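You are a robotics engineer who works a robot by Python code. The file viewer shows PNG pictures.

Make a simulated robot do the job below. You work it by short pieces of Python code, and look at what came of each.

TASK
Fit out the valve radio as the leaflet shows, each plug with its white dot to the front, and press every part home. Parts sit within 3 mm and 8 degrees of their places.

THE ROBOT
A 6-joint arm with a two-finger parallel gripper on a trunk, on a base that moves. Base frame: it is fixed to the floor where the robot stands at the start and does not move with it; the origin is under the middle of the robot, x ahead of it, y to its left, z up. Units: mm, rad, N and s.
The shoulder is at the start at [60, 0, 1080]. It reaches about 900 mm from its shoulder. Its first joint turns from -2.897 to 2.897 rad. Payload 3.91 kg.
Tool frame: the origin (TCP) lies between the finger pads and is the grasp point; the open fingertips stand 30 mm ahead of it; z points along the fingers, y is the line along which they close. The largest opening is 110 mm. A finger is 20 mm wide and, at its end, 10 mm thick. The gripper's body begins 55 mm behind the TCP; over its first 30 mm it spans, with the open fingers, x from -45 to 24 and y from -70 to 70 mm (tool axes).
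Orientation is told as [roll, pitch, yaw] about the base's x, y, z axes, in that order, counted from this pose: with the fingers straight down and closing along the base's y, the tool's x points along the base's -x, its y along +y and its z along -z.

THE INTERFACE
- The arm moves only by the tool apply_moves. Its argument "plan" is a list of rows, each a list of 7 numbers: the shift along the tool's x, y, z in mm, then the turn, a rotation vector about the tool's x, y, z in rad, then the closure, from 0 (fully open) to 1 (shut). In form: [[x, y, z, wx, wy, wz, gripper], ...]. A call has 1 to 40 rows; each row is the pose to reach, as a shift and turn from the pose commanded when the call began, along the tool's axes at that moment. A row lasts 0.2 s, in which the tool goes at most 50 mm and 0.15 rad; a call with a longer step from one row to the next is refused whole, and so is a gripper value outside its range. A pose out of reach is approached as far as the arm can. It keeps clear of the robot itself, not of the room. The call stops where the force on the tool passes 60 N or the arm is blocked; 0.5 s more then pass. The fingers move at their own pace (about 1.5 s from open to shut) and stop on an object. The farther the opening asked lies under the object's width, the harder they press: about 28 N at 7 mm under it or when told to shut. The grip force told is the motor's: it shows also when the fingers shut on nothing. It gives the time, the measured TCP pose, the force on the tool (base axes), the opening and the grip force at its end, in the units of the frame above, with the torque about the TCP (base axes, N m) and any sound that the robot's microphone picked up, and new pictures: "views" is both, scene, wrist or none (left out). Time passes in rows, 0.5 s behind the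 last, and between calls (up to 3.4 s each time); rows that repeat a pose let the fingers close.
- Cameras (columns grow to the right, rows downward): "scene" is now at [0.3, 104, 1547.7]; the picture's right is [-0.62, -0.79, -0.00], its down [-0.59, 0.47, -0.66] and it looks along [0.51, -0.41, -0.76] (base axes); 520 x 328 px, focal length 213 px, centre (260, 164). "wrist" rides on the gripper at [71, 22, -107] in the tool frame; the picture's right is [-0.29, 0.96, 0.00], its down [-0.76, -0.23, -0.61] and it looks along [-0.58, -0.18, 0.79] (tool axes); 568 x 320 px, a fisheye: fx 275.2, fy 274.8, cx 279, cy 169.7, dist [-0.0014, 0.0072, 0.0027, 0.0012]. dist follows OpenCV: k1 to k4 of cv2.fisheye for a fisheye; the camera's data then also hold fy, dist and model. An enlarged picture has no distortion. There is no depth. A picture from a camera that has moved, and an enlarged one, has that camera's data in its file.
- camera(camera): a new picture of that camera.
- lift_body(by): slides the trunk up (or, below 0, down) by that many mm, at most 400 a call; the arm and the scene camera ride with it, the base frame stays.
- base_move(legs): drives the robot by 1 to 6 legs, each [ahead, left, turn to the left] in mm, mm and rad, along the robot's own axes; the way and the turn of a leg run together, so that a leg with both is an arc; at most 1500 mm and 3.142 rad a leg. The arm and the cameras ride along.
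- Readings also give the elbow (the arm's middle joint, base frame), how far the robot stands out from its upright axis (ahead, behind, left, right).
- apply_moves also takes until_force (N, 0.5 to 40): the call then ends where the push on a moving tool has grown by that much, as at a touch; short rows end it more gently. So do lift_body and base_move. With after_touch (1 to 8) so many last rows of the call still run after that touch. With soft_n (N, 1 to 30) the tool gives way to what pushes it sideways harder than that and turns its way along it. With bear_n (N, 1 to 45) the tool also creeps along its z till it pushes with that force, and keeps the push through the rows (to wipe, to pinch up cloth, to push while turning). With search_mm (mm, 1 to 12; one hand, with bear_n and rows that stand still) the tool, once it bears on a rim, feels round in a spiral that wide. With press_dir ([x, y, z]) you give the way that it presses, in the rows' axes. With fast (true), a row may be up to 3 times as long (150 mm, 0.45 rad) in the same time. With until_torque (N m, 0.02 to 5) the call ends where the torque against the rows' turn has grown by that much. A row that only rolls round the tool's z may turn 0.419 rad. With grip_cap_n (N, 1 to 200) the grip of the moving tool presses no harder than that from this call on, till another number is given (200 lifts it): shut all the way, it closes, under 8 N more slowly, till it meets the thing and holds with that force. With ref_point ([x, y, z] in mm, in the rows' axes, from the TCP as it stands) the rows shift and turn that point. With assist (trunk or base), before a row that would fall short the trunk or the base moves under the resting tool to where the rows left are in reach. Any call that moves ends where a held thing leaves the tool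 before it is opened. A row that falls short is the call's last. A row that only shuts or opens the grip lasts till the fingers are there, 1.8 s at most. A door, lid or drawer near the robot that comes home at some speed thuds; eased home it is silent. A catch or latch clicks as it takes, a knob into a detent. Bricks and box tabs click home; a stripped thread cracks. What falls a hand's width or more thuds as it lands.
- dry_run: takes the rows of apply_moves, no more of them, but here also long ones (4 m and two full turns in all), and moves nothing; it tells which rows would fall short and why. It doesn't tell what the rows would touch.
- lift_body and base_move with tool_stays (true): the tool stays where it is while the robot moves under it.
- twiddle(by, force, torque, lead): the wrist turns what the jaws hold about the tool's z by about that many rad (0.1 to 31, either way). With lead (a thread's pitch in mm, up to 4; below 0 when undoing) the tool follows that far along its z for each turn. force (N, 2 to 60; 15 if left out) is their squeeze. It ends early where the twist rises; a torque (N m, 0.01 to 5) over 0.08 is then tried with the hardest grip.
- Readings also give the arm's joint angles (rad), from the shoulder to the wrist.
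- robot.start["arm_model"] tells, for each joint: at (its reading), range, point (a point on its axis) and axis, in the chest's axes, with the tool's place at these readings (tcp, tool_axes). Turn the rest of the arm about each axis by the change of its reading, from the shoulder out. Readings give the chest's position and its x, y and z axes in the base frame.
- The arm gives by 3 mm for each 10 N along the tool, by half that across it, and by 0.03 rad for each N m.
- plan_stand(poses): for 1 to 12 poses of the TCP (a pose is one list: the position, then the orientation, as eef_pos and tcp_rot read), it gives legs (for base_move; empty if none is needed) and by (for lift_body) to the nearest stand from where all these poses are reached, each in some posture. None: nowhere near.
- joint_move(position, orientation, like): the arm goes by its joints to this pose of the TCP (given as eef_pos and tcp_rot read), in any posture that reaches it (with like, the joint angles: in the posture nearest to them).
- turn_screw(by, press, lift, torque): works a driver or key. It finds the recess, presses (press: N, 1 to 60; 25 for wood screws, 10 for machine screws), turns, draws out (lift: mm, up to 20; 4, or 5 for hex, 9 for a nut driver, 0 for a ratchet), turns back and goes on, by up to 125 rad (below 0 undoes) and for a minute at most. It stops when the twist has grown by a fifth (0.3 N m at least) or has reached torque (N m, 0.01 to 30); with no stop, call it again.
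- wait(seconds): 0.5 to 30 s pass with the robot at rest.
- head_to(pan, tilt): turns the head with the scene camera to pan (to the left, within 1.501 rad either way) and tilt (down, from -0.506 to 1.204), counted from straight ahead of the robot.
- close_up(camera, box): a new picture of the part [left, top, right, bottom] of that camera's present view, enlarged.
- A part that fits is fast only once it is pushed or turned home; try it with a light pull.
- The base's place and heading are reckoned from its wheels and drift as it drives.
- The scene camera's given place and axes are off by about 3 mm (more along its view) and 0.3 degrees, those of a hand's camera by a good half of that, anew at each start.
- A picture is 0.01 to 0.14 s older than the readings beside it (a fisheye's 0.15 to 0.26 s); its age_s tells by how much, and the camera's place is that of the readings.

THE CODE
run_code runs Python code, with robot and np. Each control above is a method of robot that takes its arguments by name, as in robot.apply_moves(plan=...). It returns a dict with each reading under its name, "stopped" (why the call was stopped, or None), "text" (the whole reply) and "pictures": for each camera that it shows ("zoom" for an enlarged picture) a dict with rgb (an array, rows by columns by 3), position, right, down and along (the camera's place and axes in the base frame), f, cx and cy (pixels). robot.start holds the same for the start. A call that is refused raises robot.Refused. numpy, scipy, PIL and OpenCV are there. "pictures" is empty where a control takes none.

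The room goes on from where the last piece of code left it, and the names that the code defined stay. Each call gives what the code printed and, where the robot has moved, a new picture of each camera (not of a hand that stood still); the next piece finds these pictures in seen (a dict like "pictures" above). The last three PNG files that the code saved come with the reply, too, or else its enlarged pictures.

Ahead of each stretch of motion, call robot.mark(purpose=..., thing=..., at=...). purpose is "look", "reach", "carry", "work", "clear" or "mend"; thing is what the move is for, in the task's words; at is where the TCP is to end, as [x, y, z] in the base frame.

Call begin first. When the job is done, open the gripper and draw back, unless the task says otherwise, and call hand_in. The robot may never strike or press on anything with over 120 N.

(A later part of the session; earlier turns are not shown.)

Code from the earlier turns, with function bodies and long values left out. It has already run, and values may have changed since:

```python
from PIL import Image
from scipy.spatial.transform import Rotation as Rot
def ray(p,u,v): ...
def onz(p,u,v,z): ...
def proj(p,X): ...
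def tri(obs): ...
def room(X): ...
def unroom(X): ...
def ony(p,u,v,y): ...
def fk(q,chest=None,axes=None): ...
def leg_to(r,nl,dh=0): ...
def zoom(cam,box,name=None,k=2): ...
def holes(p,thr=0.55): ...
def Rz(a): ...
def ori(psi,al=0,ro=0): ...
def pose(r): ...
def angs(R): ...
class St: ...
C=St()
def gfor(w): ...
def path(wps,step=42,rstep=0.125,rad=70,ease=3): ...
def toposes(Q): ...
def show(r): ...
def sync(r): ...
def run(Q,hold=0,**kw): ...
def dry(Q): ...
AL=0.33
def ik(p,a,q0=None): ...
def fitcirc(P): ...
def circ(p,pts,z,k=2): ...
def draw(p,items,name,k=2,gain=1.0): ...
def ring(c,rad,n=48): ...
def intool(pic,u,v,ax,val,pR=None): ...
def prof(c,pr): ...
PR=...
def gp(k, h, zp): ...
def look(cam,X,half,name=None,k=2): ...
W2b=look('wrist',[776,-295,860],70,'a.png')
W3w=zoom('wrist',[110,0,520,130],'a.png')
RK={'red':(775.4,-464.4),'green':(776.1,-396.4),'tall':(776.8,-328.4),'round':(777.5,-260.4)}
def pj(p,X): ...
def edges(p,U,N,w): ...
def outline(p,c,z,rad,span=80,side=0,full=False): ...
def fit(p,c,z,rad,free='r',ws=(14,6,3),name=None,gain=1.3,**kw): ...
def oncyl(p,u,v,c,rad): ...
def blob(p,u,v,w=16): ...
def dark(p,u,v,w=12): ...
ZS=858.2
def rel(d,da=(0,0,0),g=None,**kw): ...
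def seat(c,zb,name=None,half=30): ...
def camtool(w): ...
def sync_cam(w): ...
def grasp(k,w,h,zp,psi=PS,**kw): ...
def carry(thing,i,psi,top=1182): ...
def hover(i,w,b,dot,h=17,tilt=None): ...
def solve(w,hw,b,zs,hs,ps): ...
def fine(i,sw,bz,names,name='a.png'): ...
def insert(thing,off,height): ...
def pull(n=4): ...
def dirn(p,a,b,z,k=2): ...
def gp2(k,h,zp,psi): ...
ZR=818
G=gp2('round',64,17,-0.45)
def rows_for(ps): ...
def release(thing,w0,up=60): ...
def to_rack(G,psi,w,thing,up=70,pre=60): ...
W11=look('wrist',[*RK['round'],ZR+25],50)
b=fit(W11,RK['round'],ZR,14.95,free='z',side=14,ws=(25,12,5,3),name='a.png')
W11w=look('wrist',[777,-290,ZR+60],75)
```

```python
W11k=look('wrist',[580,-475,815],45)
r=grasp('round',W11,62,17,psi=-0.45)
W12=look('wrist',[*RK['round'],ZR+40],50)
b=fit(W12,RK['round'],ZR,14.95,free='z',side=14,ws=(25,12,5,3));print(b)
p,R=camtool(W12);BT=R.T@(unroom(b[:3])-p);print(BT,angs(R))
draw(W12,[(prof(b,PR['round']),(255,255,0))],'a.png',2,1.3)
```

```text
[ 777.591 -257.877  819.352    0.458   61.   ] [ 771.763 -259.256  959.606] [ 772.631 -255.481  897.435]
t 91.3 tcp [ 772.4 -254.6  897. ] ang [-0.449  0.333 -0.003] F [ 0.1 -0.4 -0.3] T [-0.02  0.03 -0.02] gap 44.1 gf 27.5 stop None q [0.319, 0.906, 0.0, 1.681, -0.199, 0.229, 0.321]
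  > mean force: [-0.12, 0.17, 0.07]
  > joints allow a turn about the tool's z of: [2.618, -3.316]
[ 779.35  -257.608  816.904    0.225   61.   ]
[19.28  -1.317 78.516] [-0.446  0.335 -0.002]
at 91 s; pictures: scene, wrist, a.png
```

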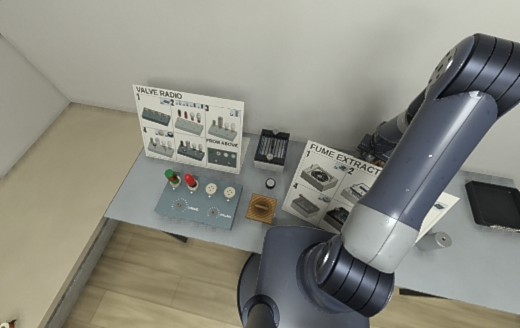

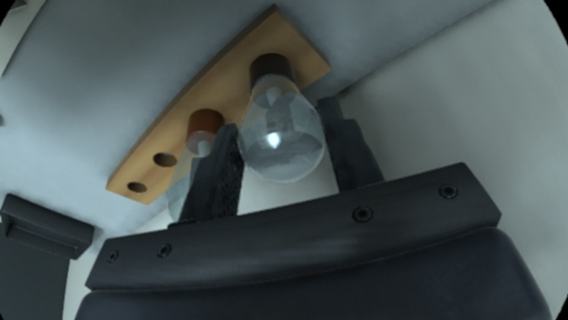

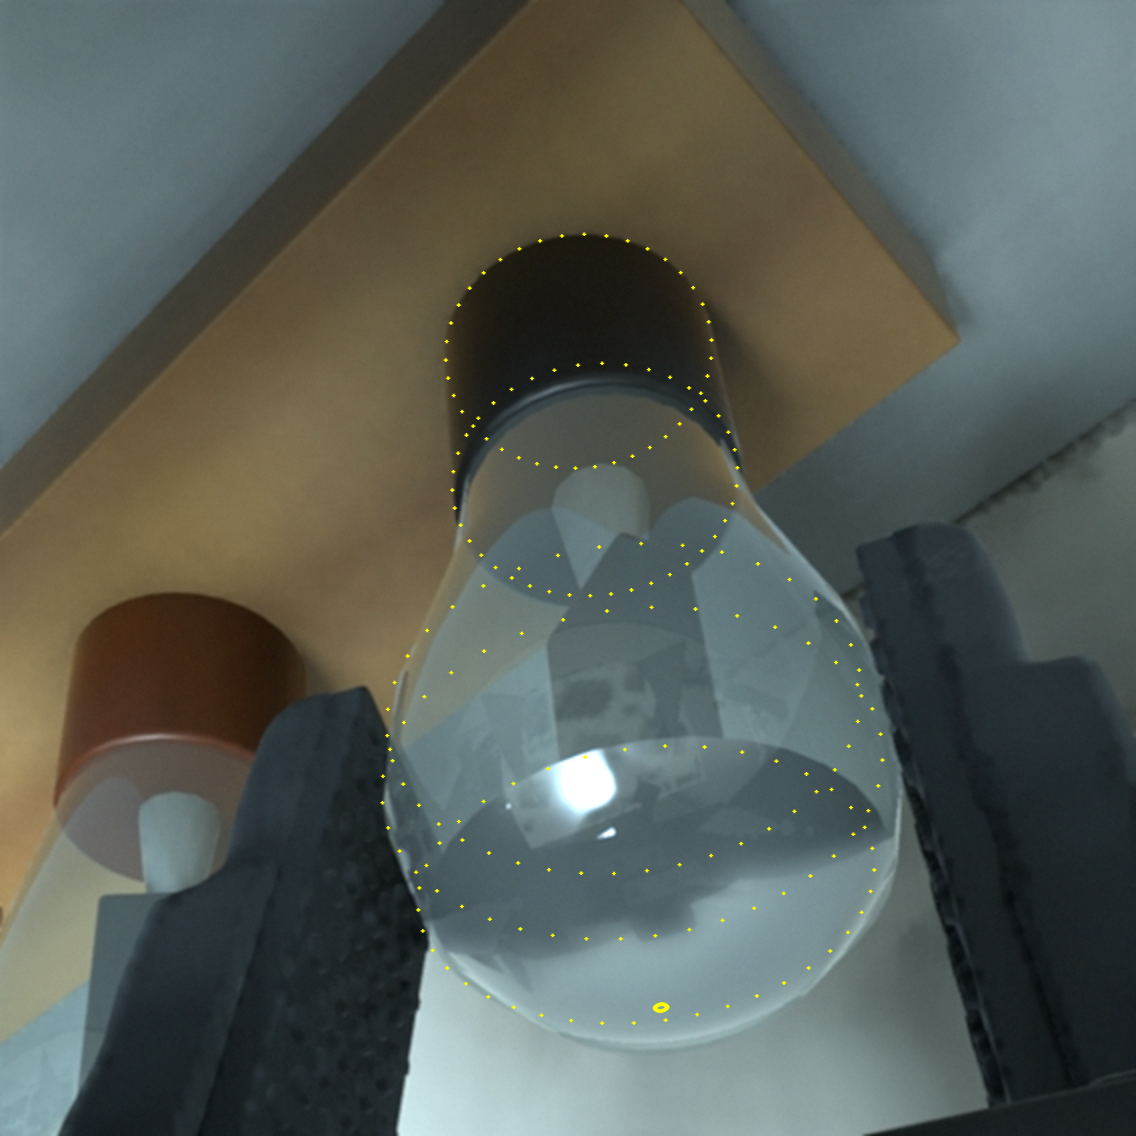

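```python
r=carry('round valve',2,2.42,top=1200)
p,R=pose(r);B=room(p+R@BT)
Zs=look('scene',B+[2,0,30],40,'b.png',3)
W13=look('wrist',B+[0,0,45],46)
b=fit(W13,B,B[2],14.95,free='z',side=14,ws=(25,12,5,3));p,R=camtool(W13);print(b,R.T@(unroom(b[:3])-p),angs(R))
draw(W13,[(prof(b,PR['round']),(255,255,0))],'a.png',2,1.3)
```

```text
31 every row is in reach
t 98.0 tcp [ 648.3   70.9 1193.4] ang [2.423 0.327 0.003] F [ 0.3  0.3 -0.7] T [-0.02 -0.01  0.02] gap 44.1 gf 28.2 stop None q [-0.305, 0.319, 0.0, 1.497, 0.281, 1.501, -2.155]
  > mean force: [-0.21, 0.24, -0.28]
  > joints allow a turn about the tool's z of: [5.061, -0.698]
[ 642.767   77.345 1115.634    0.237   61.   ] [19.569 -1.132 77.089] [ 2.423  0.329 -0.002]
at 98 s; pictures: scene, wrist, b.png, a.png
```

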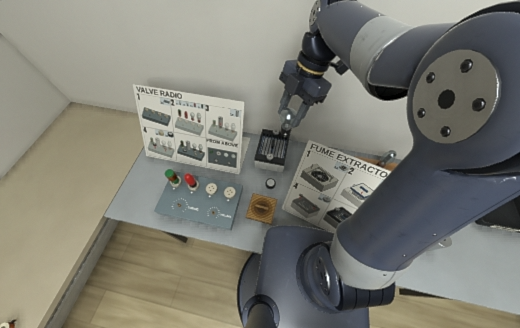

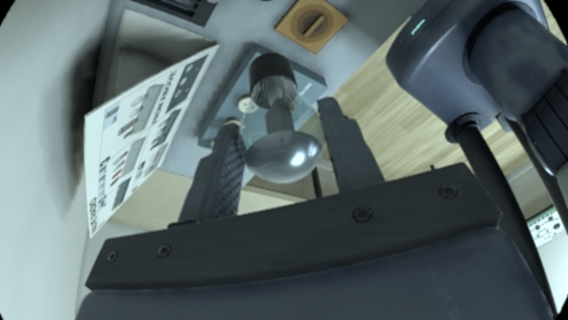

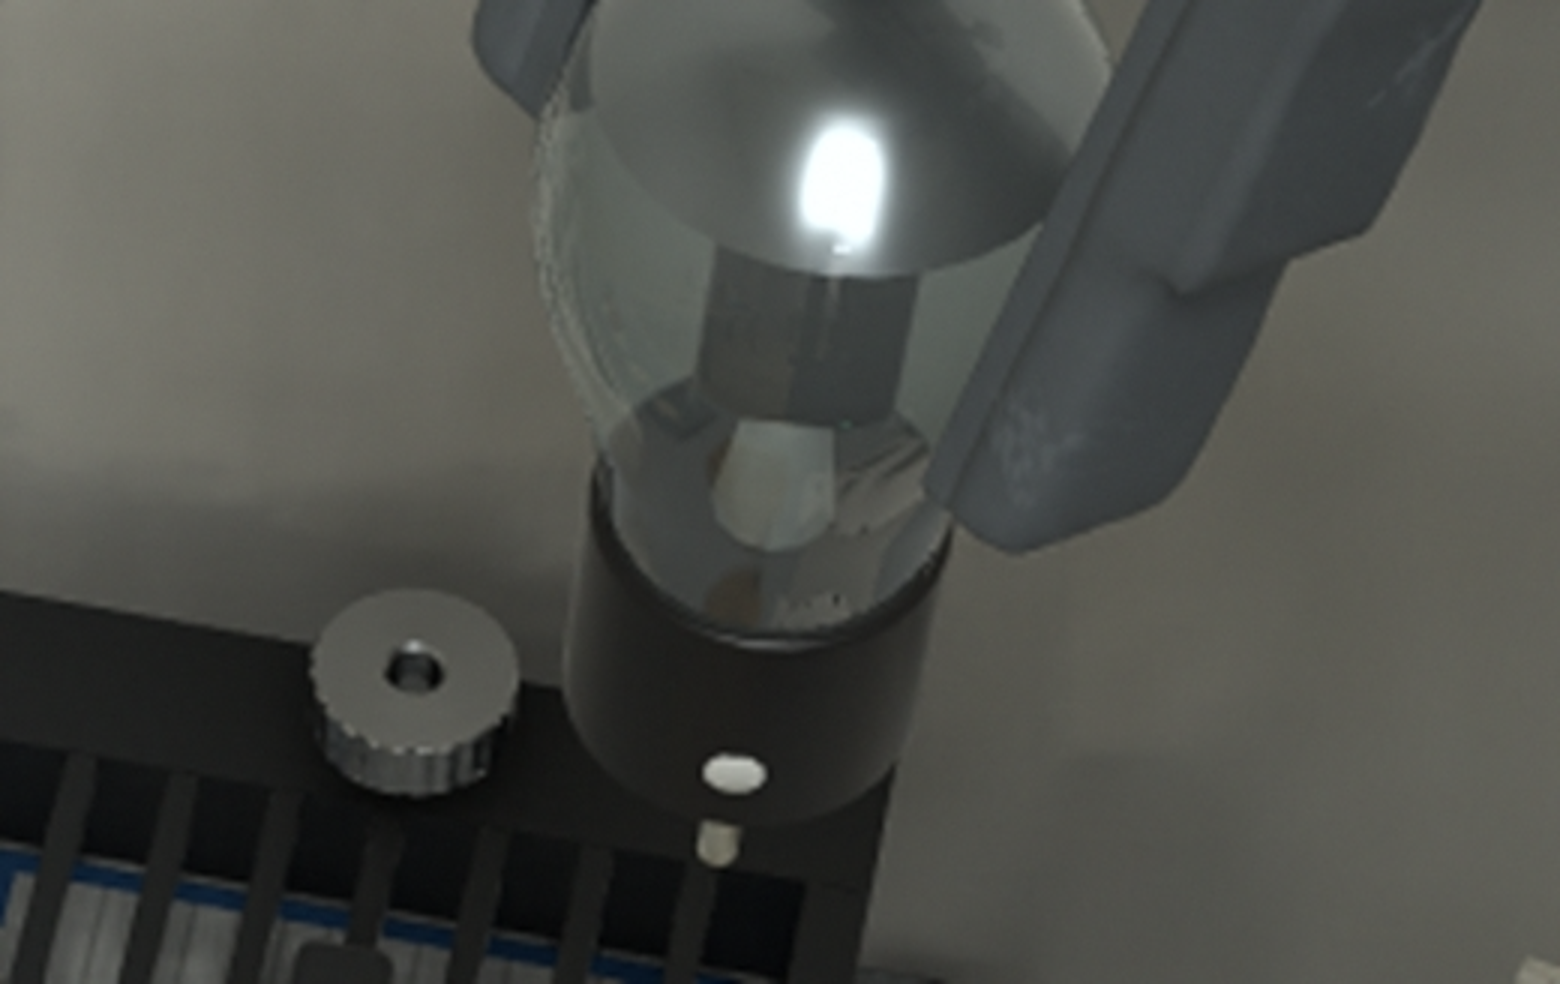

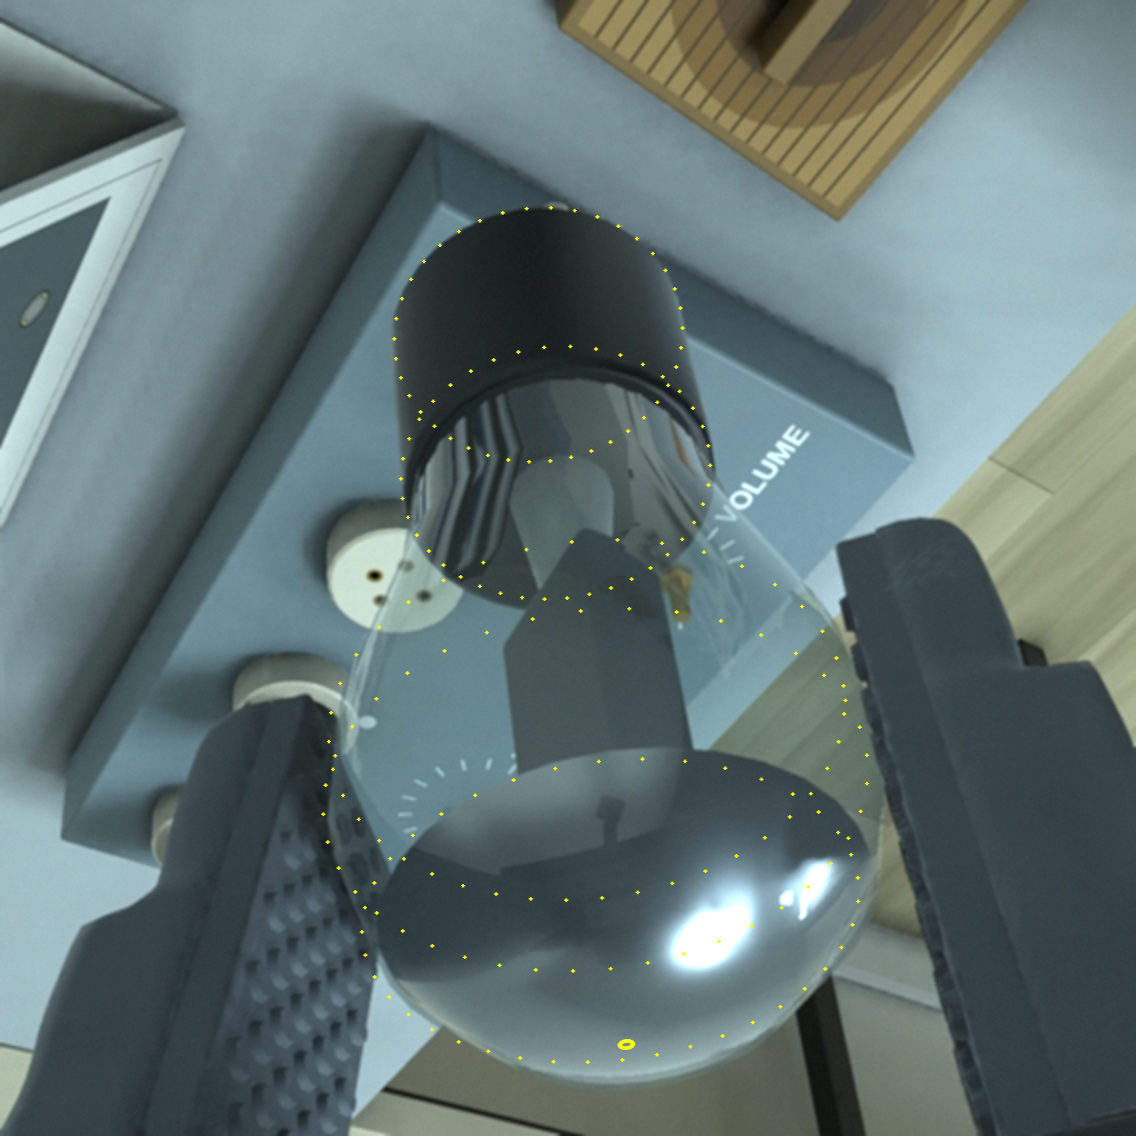

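```python
c=circ(Zs,[(563,670),(572,725),(625,790),(720,822),(780,823),(850,798),(900,750)],b[2],3);print(c)
c=fit(Zs,c,b[2],14.95,side=14,ws=(4,2));print(c)
d=blob(Zs,735/3,773/3);print('dot',oncyl(Zs,*d,c,15.3),'pin',oncyl(Zs,718/3,845/3,c,9.8))
def proft(c,pr,t): return np.vstack([ring([c[0]+t[0]*z,c[1]+t[1]*z,c[2]+z],rr,60) for z,rr in pr])
PR['round']=[(0,14.95),(24,14.95),(56,22),(64,22.5),(76,19.7)]
t=0.018*np.array([-0.66,-0.75])
draw(Zs,[(proft([c[0],c[1],b[2]],PR['round'],t),(255,255,0))],'a.png',3,1.5)
cap=[(380,900),(430,830),(520,775),(655,747),(760,762),(830,805),(868,850)]
for z in (74,75,76): print(z,circ(W13,cap,b[2]+z)-[b[0],b[1],0,0],circ(Zs,[(592,90),(640,190),(716,248),(850,278),(960,262),(1035,228)],b[2]+z,3)-[c[0],c[1],0,0],circ(W11,[(402,930),(450,815),(560,735),(680,715),(800,755),(880,850)],819.35+z)-[777.591,-257.877,0,0])
```

```text
[647.449  77.248  14.875   0.109]
[646.995  76.935  14.53    0.211  61.   ]
dot (np.float64(183.29447827344654), np.float64(1123.6304931142672)) pin (np.float64(182.57254207422278), np.float64(1106.7668118822364))
74 [-1.997  0.442 19.751  0.204] [-1.005 -0.319 19.246  0.14 ] [-0.049 -0.193 19.278  0.065]
75 [-1.17  -0.61  19.515  0.202] [-1.957 -0.334 19.199  0.14 ] [-0.663  0.232 19.145  0.064]
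76 [-0.343 -1.663 19.28   0.199] [-2.91  -0.349 19.152  0.139] [-1.277  0.657 19.012  0.064]
at 98 s; pictures: a.png
```

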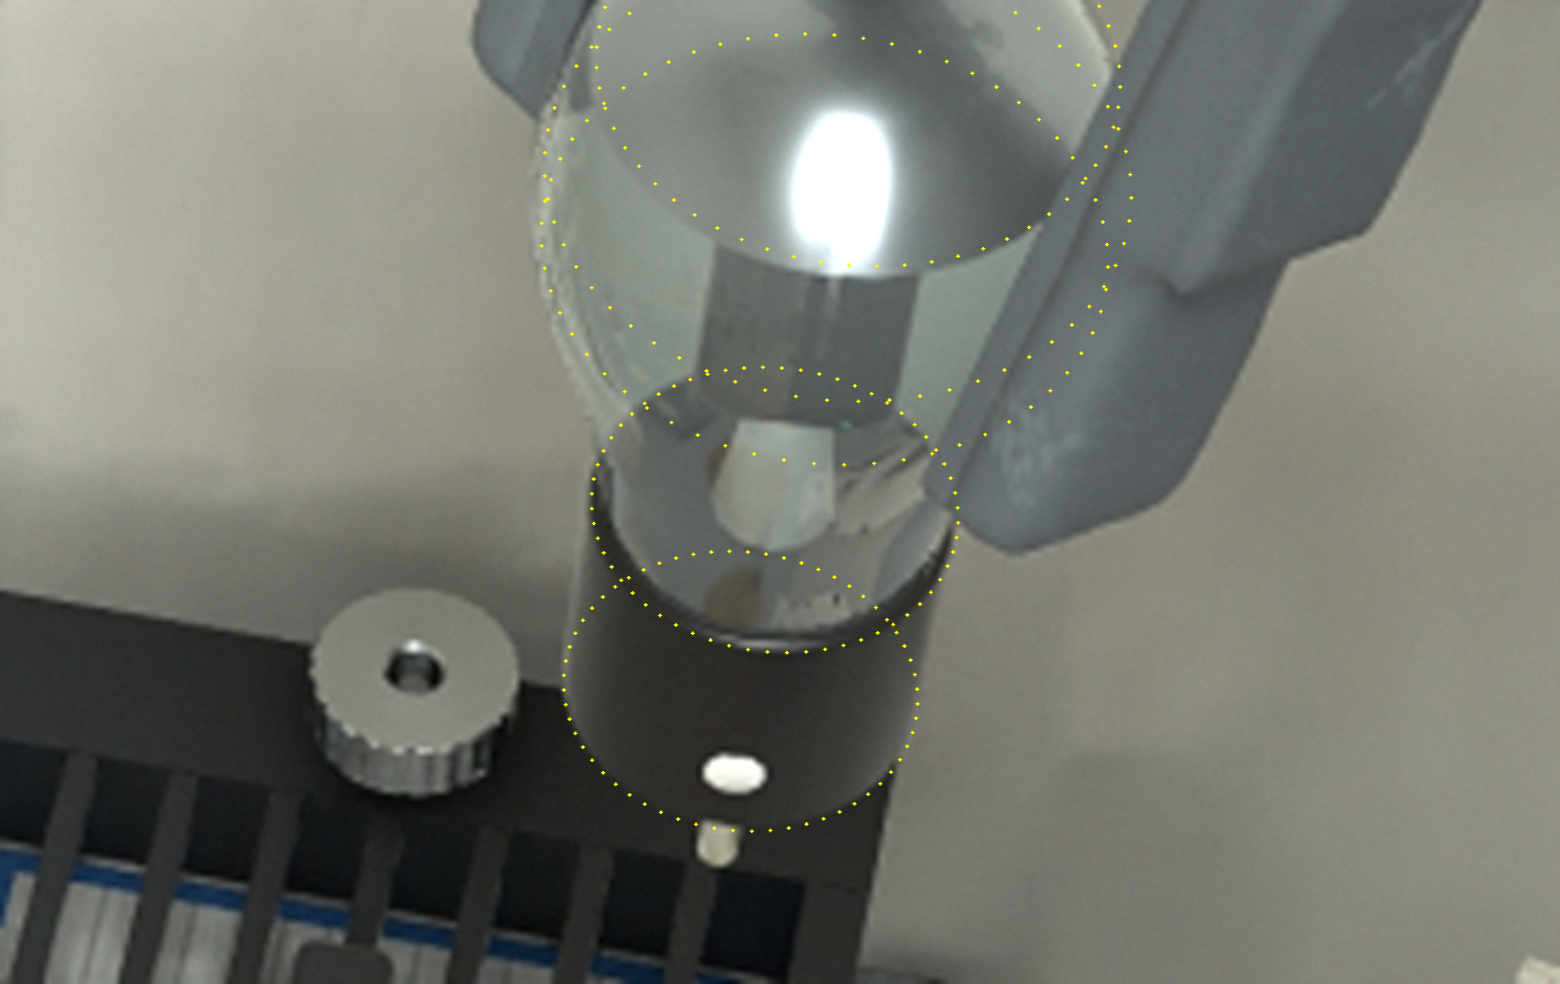

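```python
SK=[np.array([529.8,459.5])+i*72*np.array([-0.0092,-1]) for i in range(4)]
r=hover(2,W13,b,183.0,tilt=(0.336,0.014))
w=look('wrist',[*SK[2],ZS+10],32)
b=fit(w,room(camtool(w)[0]+camtool(w)[1]@[19.57,-1.13,77.09]),ZS+17,14.95,free='z',side=14,ws=(20,10,5,3),name='a.png');print(b)
Zs=look('scene',[SK[2][0]+3,SK[2][1],872],35,'b.png',3)
```

```text
15 every row is in reach (np.float64(2.362025797004248), 0.336, 0.014)
t 101.9 tcp [536.  310.  953.2] ang [2.361 0.336 0.016] F [ 0.3  0.2 -0.4] T [-0.   -0.01  0.03] gap 44.1 gf 27.9 stop None q [-0.915, 0.819, 0.0, 1.578, 0.49, 0.773, -1.801]
  > mean force: [-0.29, 0.3, -0.62]
  > joints allow a turn about the tool's z of: [4.712, -1.222]
[529.407 313.158 875.147   0.207  61.   ]
at 102 s; pictures: scene, wrist, a.png, b.png
```

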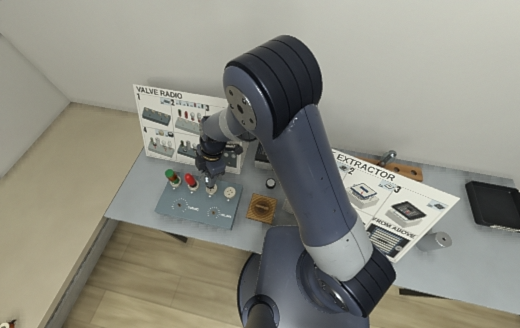

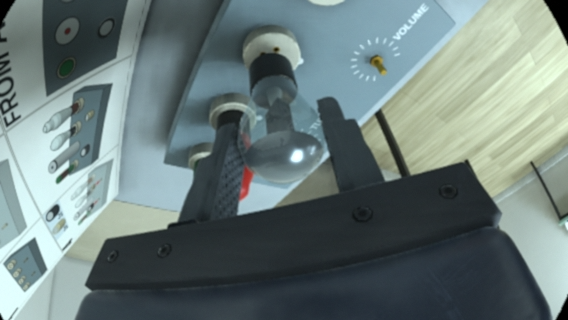

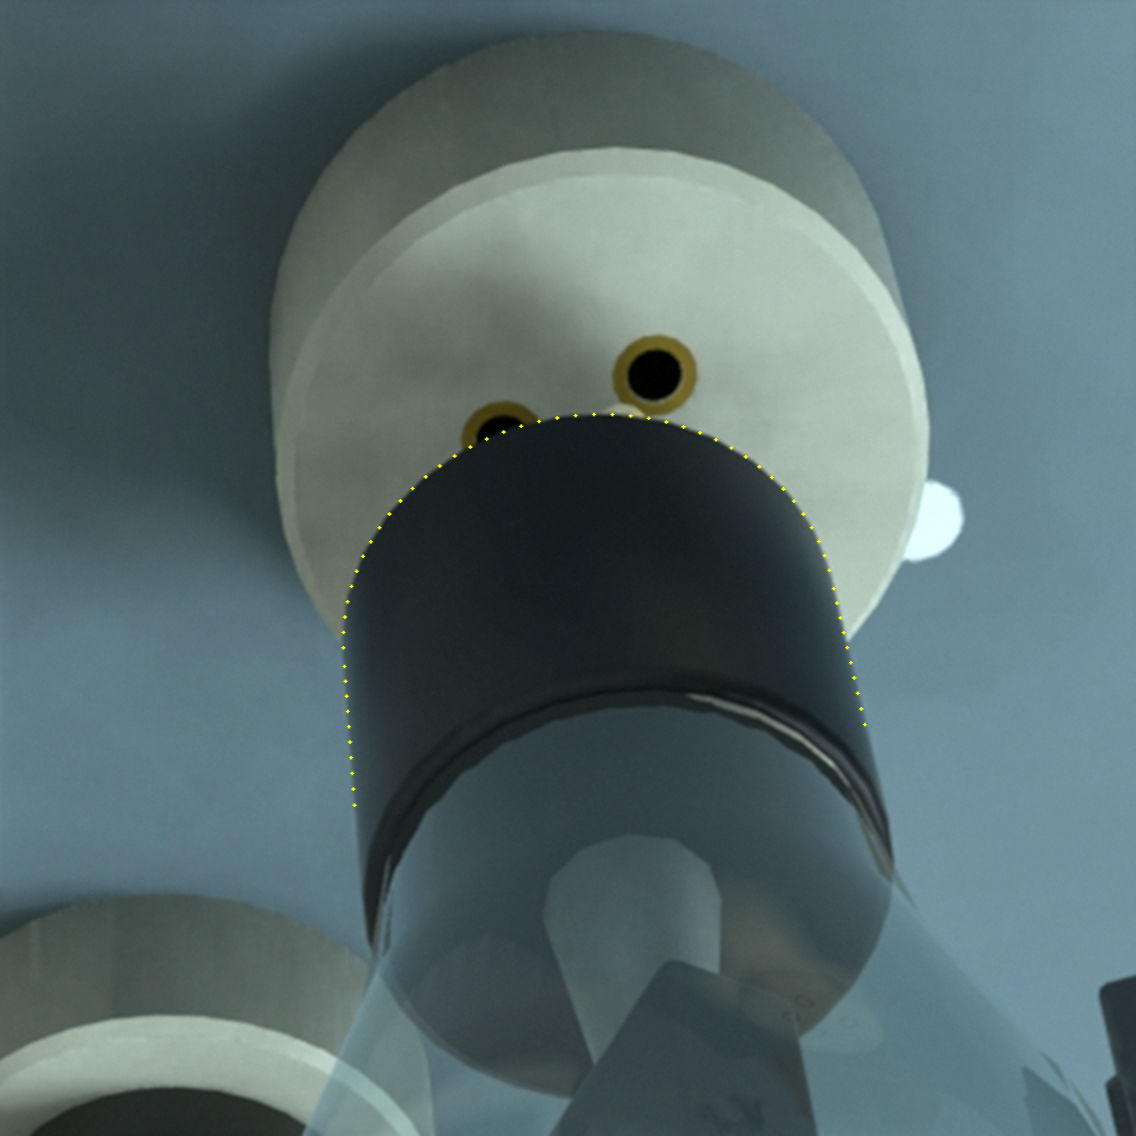

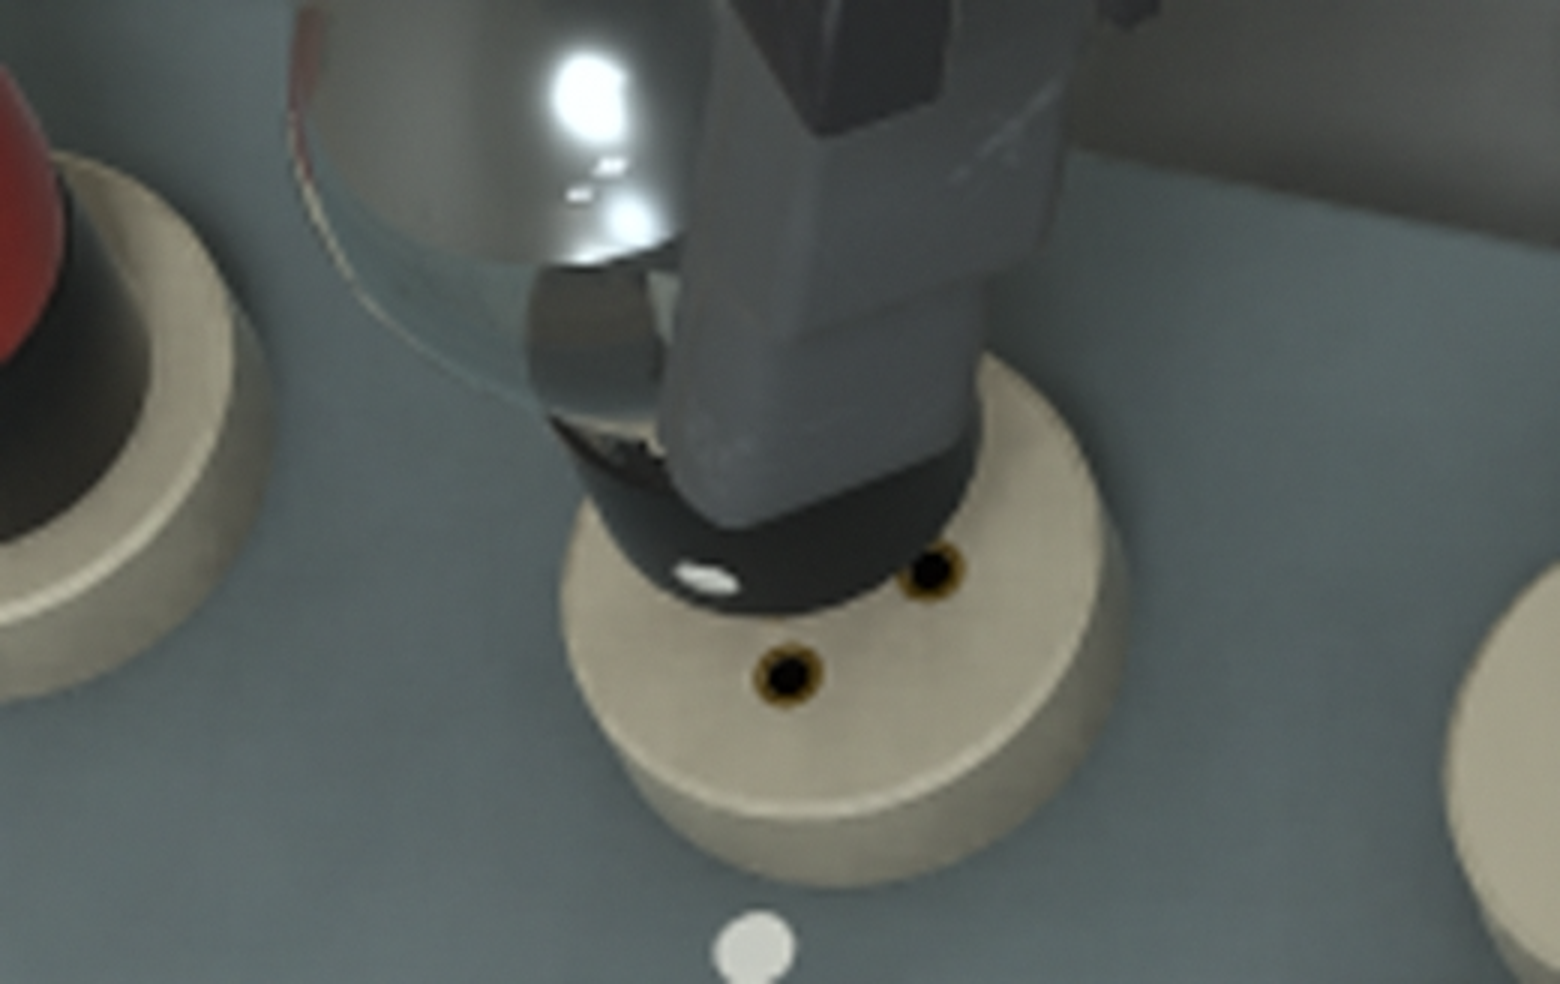

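```python
c=solve(w,{'r':(654,375)},b,Zs,{'r':(930,571),'a':(788,676)},[(615,540),(665,590),(760,617),(850,600),(945,522),(980,450)])
print(oncyl(Zs,706/3,578/3,c,15.3),oncyl(w,623/2,412/2,b,8.07))
```

```text
15.95 wrist [2.006 1.415] scene [3.104 0.781]
16.45 wrist [2.211 1.127] scene [2.912 0.613]
16.95 wrist [2.417 0.839] scene [2.719 0.444]
17.45 wrist [2.622 0.551] scene [2.527 0.276]
17.95 wrist [2.828 0.263] scene [2.335 0.107]
sock [526.99  312.319] [532.01  314.854] scene plug [534.786 315.347  14.975   0.039  41.   ]
(np.float64(181.08372146664394), np.float64(883.2073065722277)) (np.float64(275.8112481996733), np.float64(862.6494001719578))
at 102 s; pictures: none, as the robot has not moved
```

```python
r=run(rel([-2.6,-0.35,-2.8],step=3,ease=2),hold=2)
w,s,b=fine(2,np.array([527,312.3]),872.4,'r','b.png')
off=b[:2]-s+[0.2,-0.35]
if np.linalg.norm(off)<1.6:
    r=insert('round valve',off,b[2]-ZS+.5)
    w,s,b=seat(s,ZS,'a.png')
```

```text
t 103.3 tcp [532.9 307.5 948.9] ang [2.361 0.336 0.016] F [ 0.4 -0.2 -0.1] T [0.02 0.04 0.02] gap 44.1 gf 26.8 stop None q [-0.918, 0.822, 0.0, 1.587, 0.496, 0.763, -1.805]
  > mean force: [-0.09, 0.05, -0.34]
  > joints allow a turn about the tool's z of: [4.712, -1.222]
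r [528.191 305.626   2.629   0.034  41.   ] [527.211 313.636]
plug [527.613 313.463 872.502   0.231  61.   ] offset [ 0.402 -0.173] height 14.302197492210325
t 105.4 tcp [532.5 310.7 942.4] ang [2.354 0.337 0.015] F [-1.   0.7 -3.4] T [-0.    0.04 -0.1 ] gap 44.1 gf 27.9 stop stopped in row 8: the force on the tool changed by as much as was asked; the commanded pose now lies on the row's line, as far along as the tool got q [-0.918, 0.84, 0.0, 1.585, 0.504, 0.75, -1.813]
  > joints allow a turn about the tool's z of: [4.712, -1.222]
  > stopped in row 8: the force on the tool changed by as much as was asked; the commanded pose now lies on the row's line, as far along as the tool got
left 8.302197492210325
t 108.0 tcp [533.8 309.5 934.9] ang [2.355 0.343 0.019] F [-3.7 -1.7 22.6] T [-0.01  0.21 -0.31] gap 44.1 gf 28.6 stop None q [-0.915, 0.862, 0.0, 1.578, 0.52, 0.74, -1.829]
  > joints allow a turn about the tool's z of: [4.712, -1.047]
  > heard: snap
socket [528.027 313.492 857.419   0.217  41.   ] plug [527.766 313.893 857.574   0.255  61.   ] 
 offset [-0.26   0.402] gap -1.24
at 108 s; pictures: scene, wrist, b.png, a.png
```

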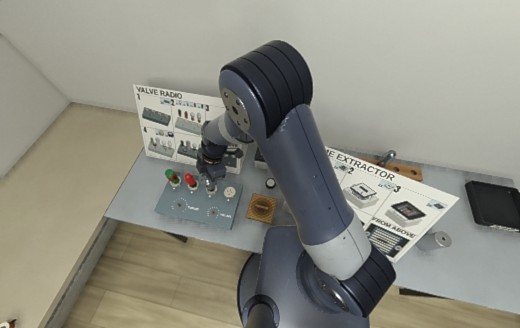

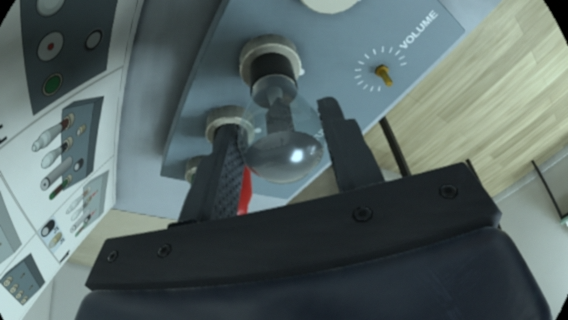

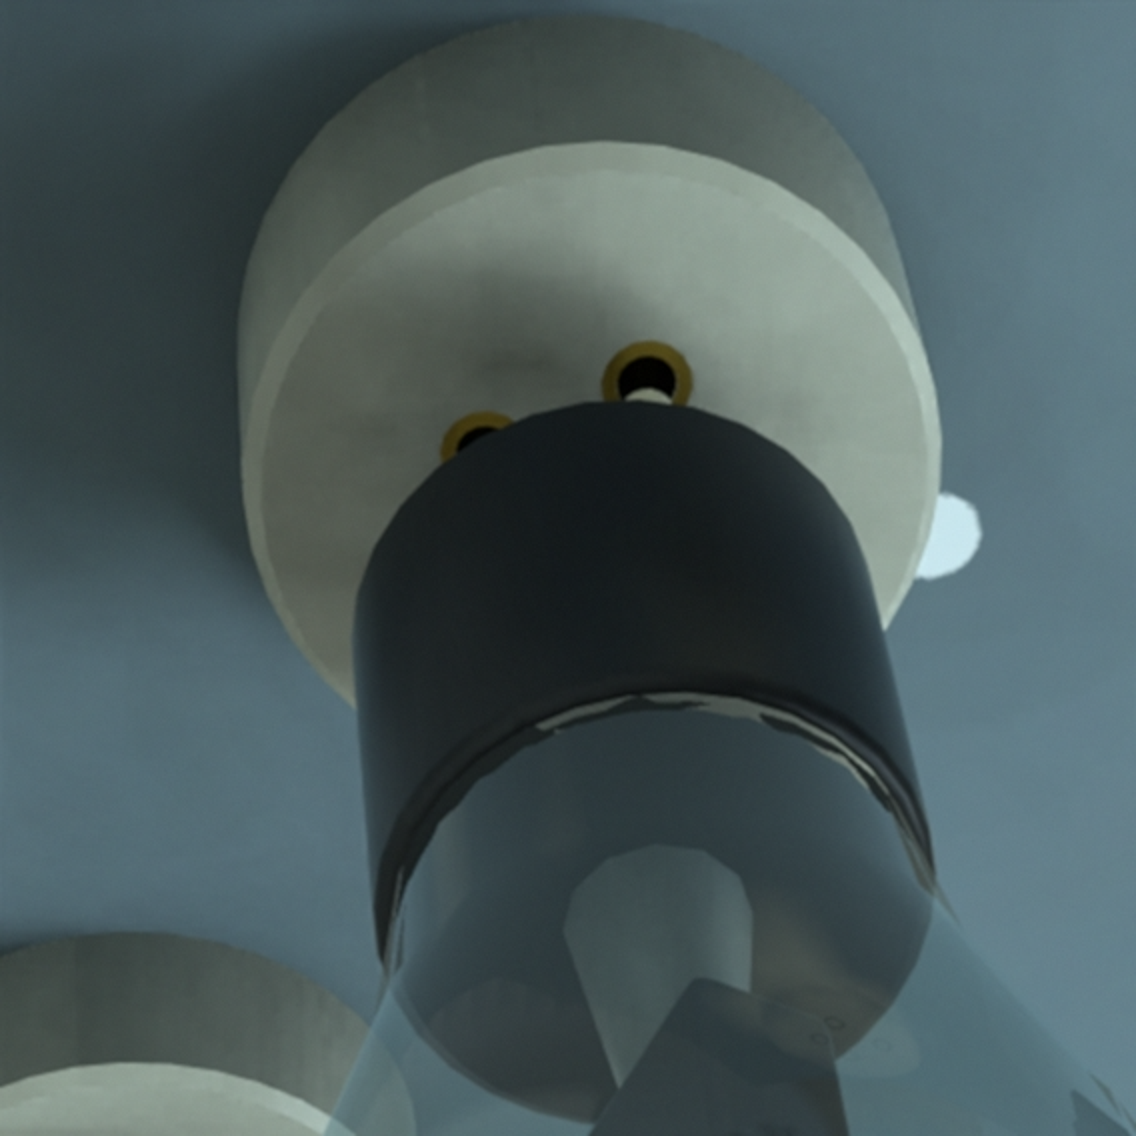

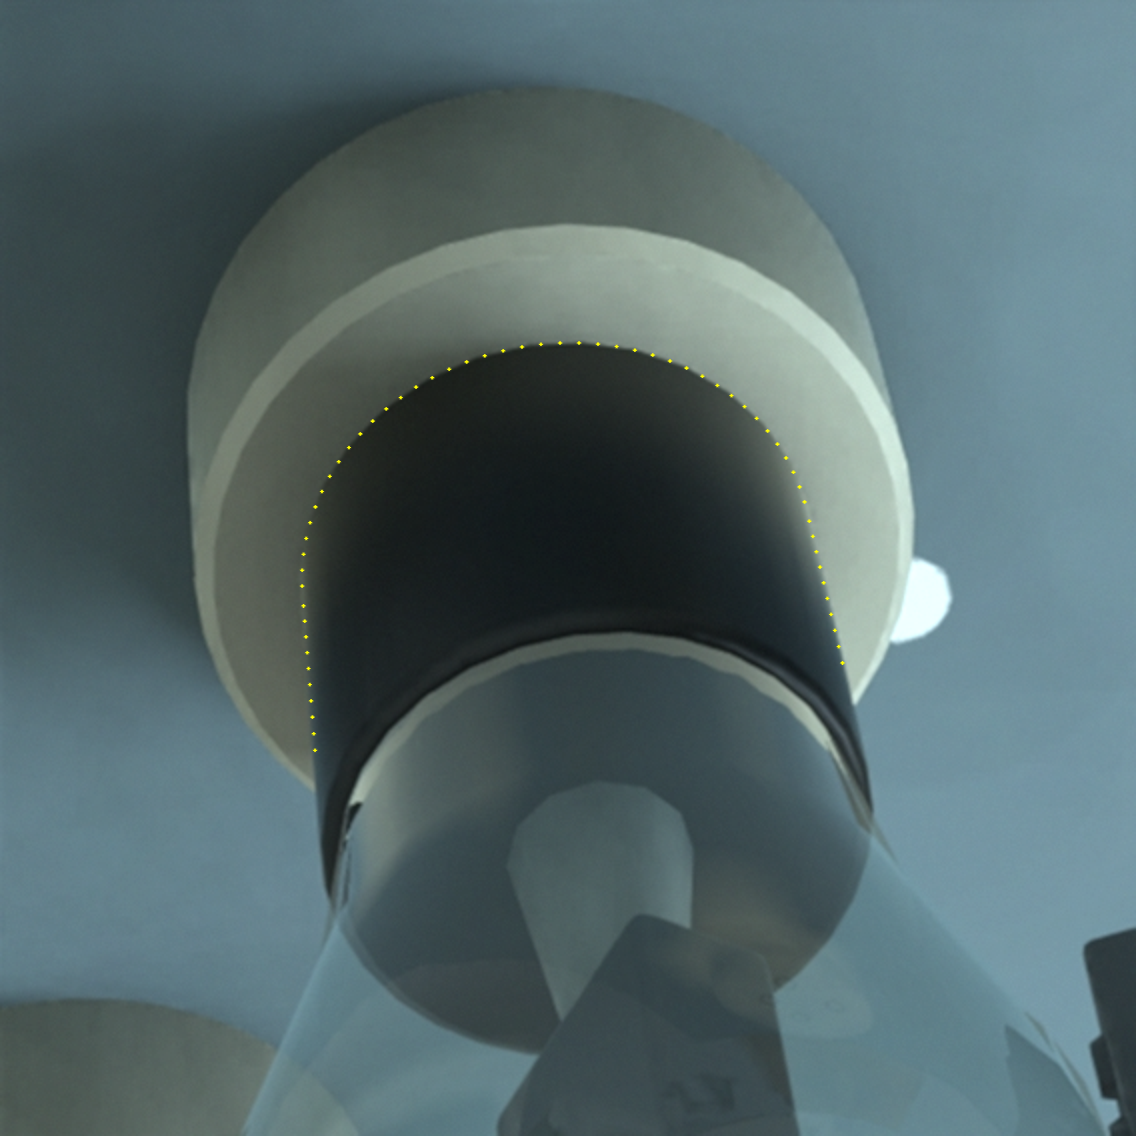

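```python
z0=C.r['eef_pos'][2]
r=pull(3)
if r['mean force'][2]<-1.5 and r['eef_pos'][2]-z0<1.5:
    release('round valve',56)
    G=gp2('tall',71,17,-0.3)
    r=to_rack(G,-0.3,58,'tall valve',up=60,pre=62)
    W14=look('wrist',[*RK['tall'],ZR+25],50)
    b=fit(W14,RK['tall'],ZR,14.95,free='z',side=14,ws=(25,12,5,3));print(b)
    W14w=look('wrist',[*RK['tall'],ZR+70],55)
    draw(W14w,[(prof(b,PR['tall']),(255,255,0))],'b.png',2,1.3)
```

```text
t 109.3 tcp [533.3 309.3 935. ] ang [2.354 0.339 0.011] F [ 0.2  1.9 -4.9] T [ 0.18 -0.04 -0.31] gap 44.1 gf 27.6 stop None q [-0.918, 0.853, 0.0, 1.59, 0.52, 0.731, -1.831]
  > mean force: [1.17, 1.7, -4.71]
  > joints allow a turn about the tool's z of: [4.712, -1.047]
rose 0.10000000000002274
t 110.3 tcp [531.9 309.6 935. ] ang [2.36  0.339 0.012] F [ 0.3 -0.1  0.3] T [-0.01 -0.01 -0.01] gap 56.1 gf 0.0 stop None q [-0.918, 0.853, 0.0, 1.588, 0.518, 0.733, -1.834]
  > joints allow a turn about the tool's z of: [4.712, -1.047]
27 every row is in reach
t 116.9 tcp [ 772.5 -326.8  972.3] ang [-0.294  0.33  -0.006] F [ 0.7  0.4 -0.7] T [ 0.    0.   -0.02] gap 58.9 gf 0.0 stop None q [0.49, 0.775, 0.0, 1.585, 0.126, 0.457, -0.295]
  > mean force: [0.14, -0.13, -0.16]
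  > joints allow a turn about the tool's z of: [3.316, -2.618]
[ 775.996 -325.408  816.641    0.342   61.   ]
at 117 s; pictures: scene, wrist, b.png
```

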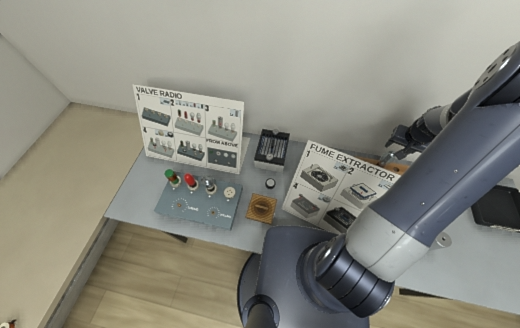

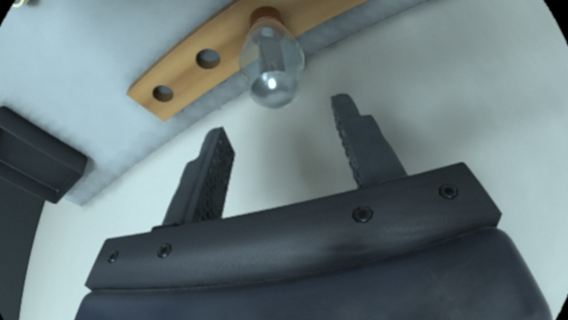

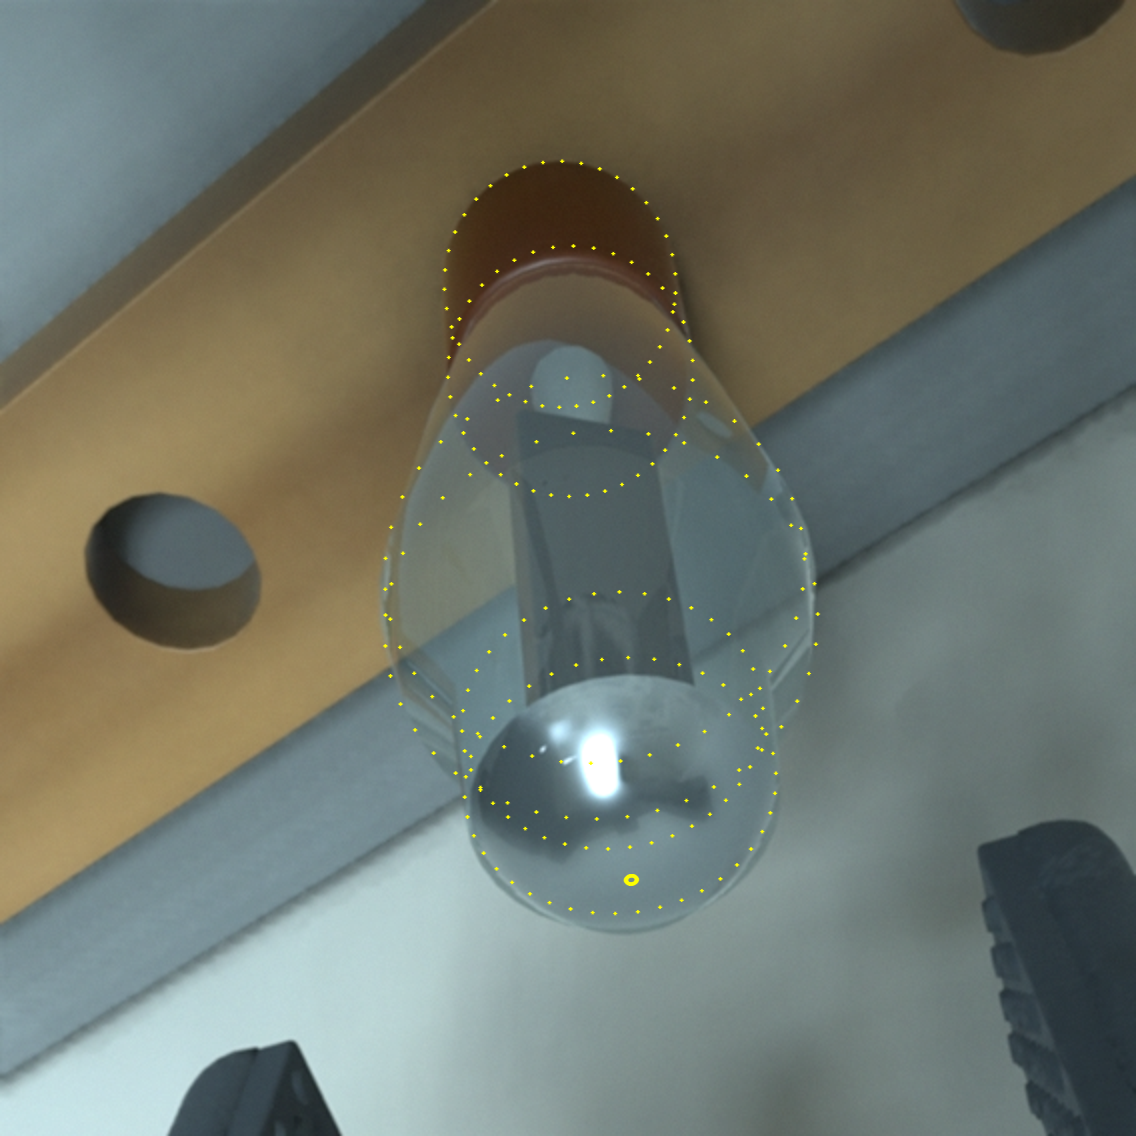

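```python
print('plate',dirn(W14w,(518,410),(651,433),852))
psi=-0.3;sync_cam(W14)
G=np.array([b[0]-17*np.sin(AL)*np.cos(psi),b[1]-17*np.sin(AL)*np.sin(psi),b[2]+71+17*np.cos(AL)])
r=run(path([(G+[0,0,42],(psi,AL),C.g),(G,(psi,AL),C.g)],step=16,rad=6),hold=1)
w=look('wrist',[*RK['tall'],ZR+20],40)
b=fit(w,b,ZR,14.95,free='z',side=14,ws=(25,12,5,3));p,R=camtool(w);bt=R.T@(unroom(b[:3])-p);print(bt)
assert abs(bt[1])<4
r=run(rel(room(R[:,1]*bt[1]),g=1,step=5,ease=1),hold=3)
W15=look('wrist',[*RK['tall'],ZR+60],55)
b=fit(W15,b,ZR,14.95,free='z',side=14,ws=(25,12,5,3));p,R=camtool(W15);BT=R.T@(unroom(b[:3])-p);print(b,BT,angs(R))
PR['tall']=[(0,14.95),(24,14.95),(66,22.5),(76,22.5),(102,15)]
draw(W15,[(prof(b,PR['tall']),(255,255,0))],'a.png',2,1.3)
```

```text
plate (array([ 769.341, -329.285,  852.   ]), array([ 780.598, -318.146,  852.   ]), np.float64(15.8), np.float64(44.7))
t 118.6 tcp [ 771.3 -324.8  904.4] ang [-0.306  0.333  0.006] F [-0.6  0.1  0. ] T [0.04 0.01 0.01] gap 58.9 gf 0.1 stop None q [0.494, 0.925, 0.0, 1.585, 0.215, 0.311, -0.377]
  > joints allow a turn about the tool's z of: [3.316, -2.618]
[24.332 -0.84  85.382]
t 120.0 tcp [ 770.6 -326.4  904.2] ang [-0.306  0.333  0.006] F [0.6 0.1 1.2] T [-0.04  0.    0.07] gap 43.9 gf 28.1 stop None q [0.496, 0.927, 0.0, 1.587, 0.215, 0.307, -0.379]
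  > mean force: [0.1, -0.57, 1.32]
  > joints allow a turn about the tool's z of: [3.316, -2.618]
[ 779.904 -326.962  812.935    0.223   61.   ] [21.8   -1.223 89.009] [-0.305  0.334  0.004]
at 120 s; pictures: scene, wrist, a.png
```

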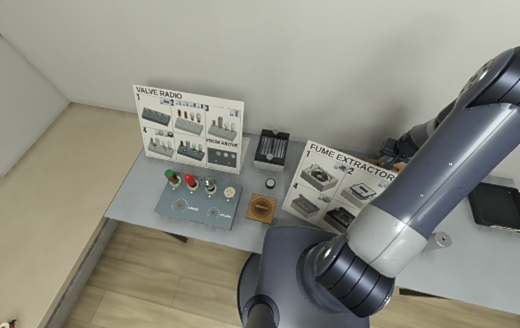

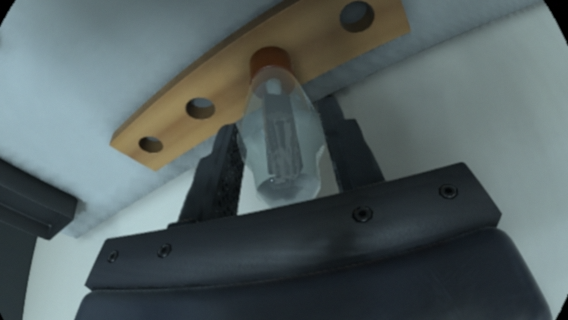

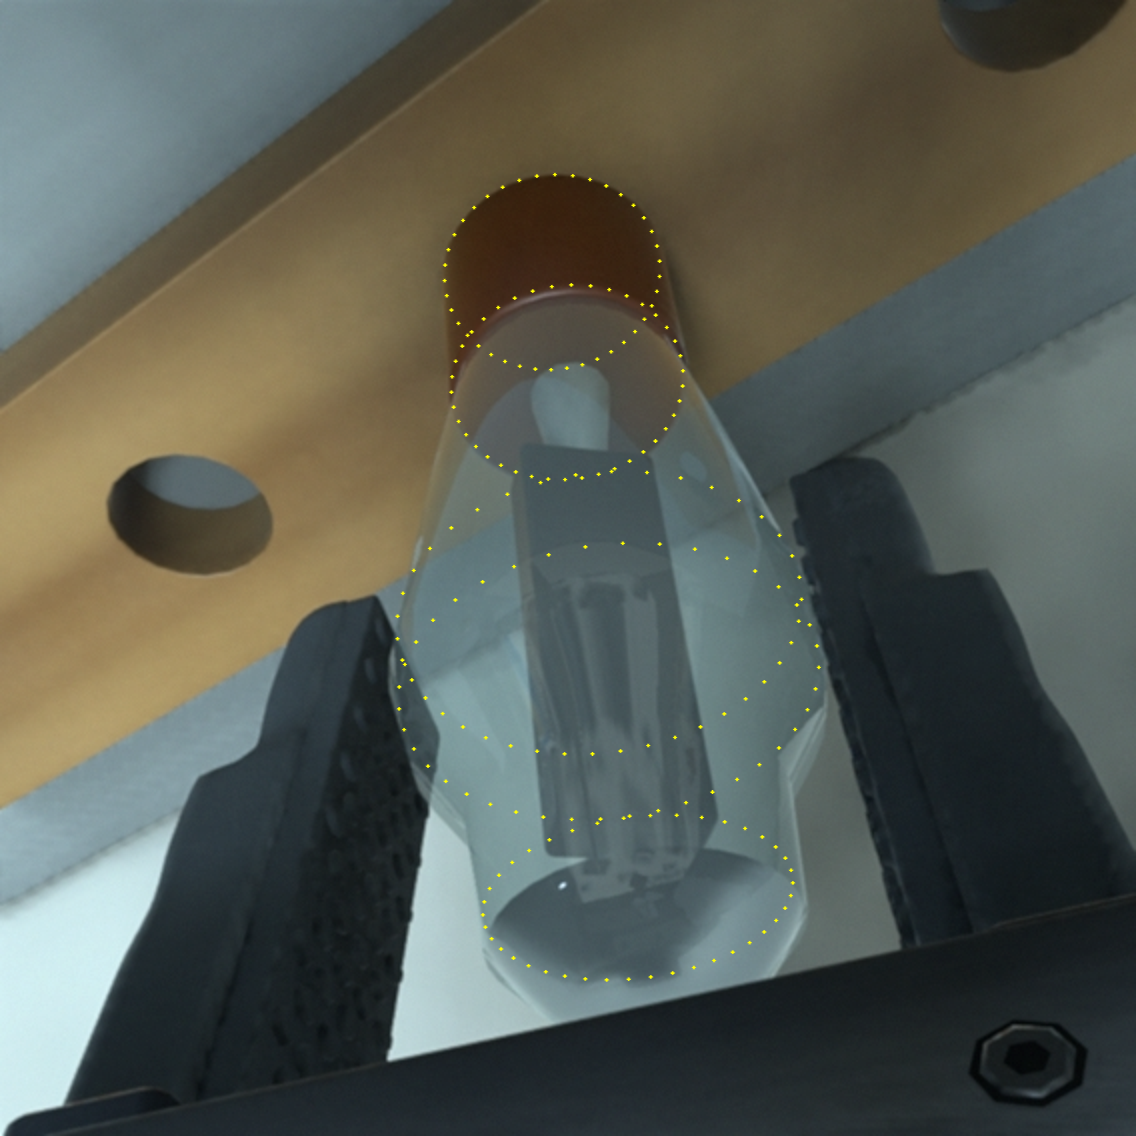

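```python
BT=np.array([24,-0.5,85.5])
r=carry('tall valve',3,3.05,top=1208)
p,R=pose(r);B=room(p+R@BT)
Zs=look('scene',B+[2,0,20],36,'b.png',3)
Zs2=look('scene',B+[2,0,55],60)
W16=look('wrist',B+[0,0,10],30)
b=fit(W16,B,B[2],14.95,free='z',side=14,ws=(25,12,5,3),name='c.png');p,R=camtool(W16);print(b,R.T@(unroom(b[:3])-p),angs(R))
W16w=look('wrist',B+[0,0,60],55)
draw(W16w,[(prof(b,PR['tall']),(255,255,0))],'a.png',2,1.3)
```

```text
35 every row is in reach
t 128.3 tcp [ 651.5   68.5 1204.5] ang [ 3.044  0.334 -0.007] F [ 0.6 -0.4 -0.6] T [0.02 0.02 0.03] gap 43.9 gf 27.8 stop None q [-0.36, 0.391, 0.0, 1.375, 0.155, 1.672, -2.684]
  > mean force: [-0.06, -0.08, -0.57]
  > joints allow a turn about the tool's z of: [5.585, -0.175]
[ 646.798   68.891 1118.592    0.253   61.   ] [23.095 -0.442 82.626] [ 3.045  0.335 -0.007]
at 128 s; pictures: scene, wrist, b.png, c.png, a.png
```

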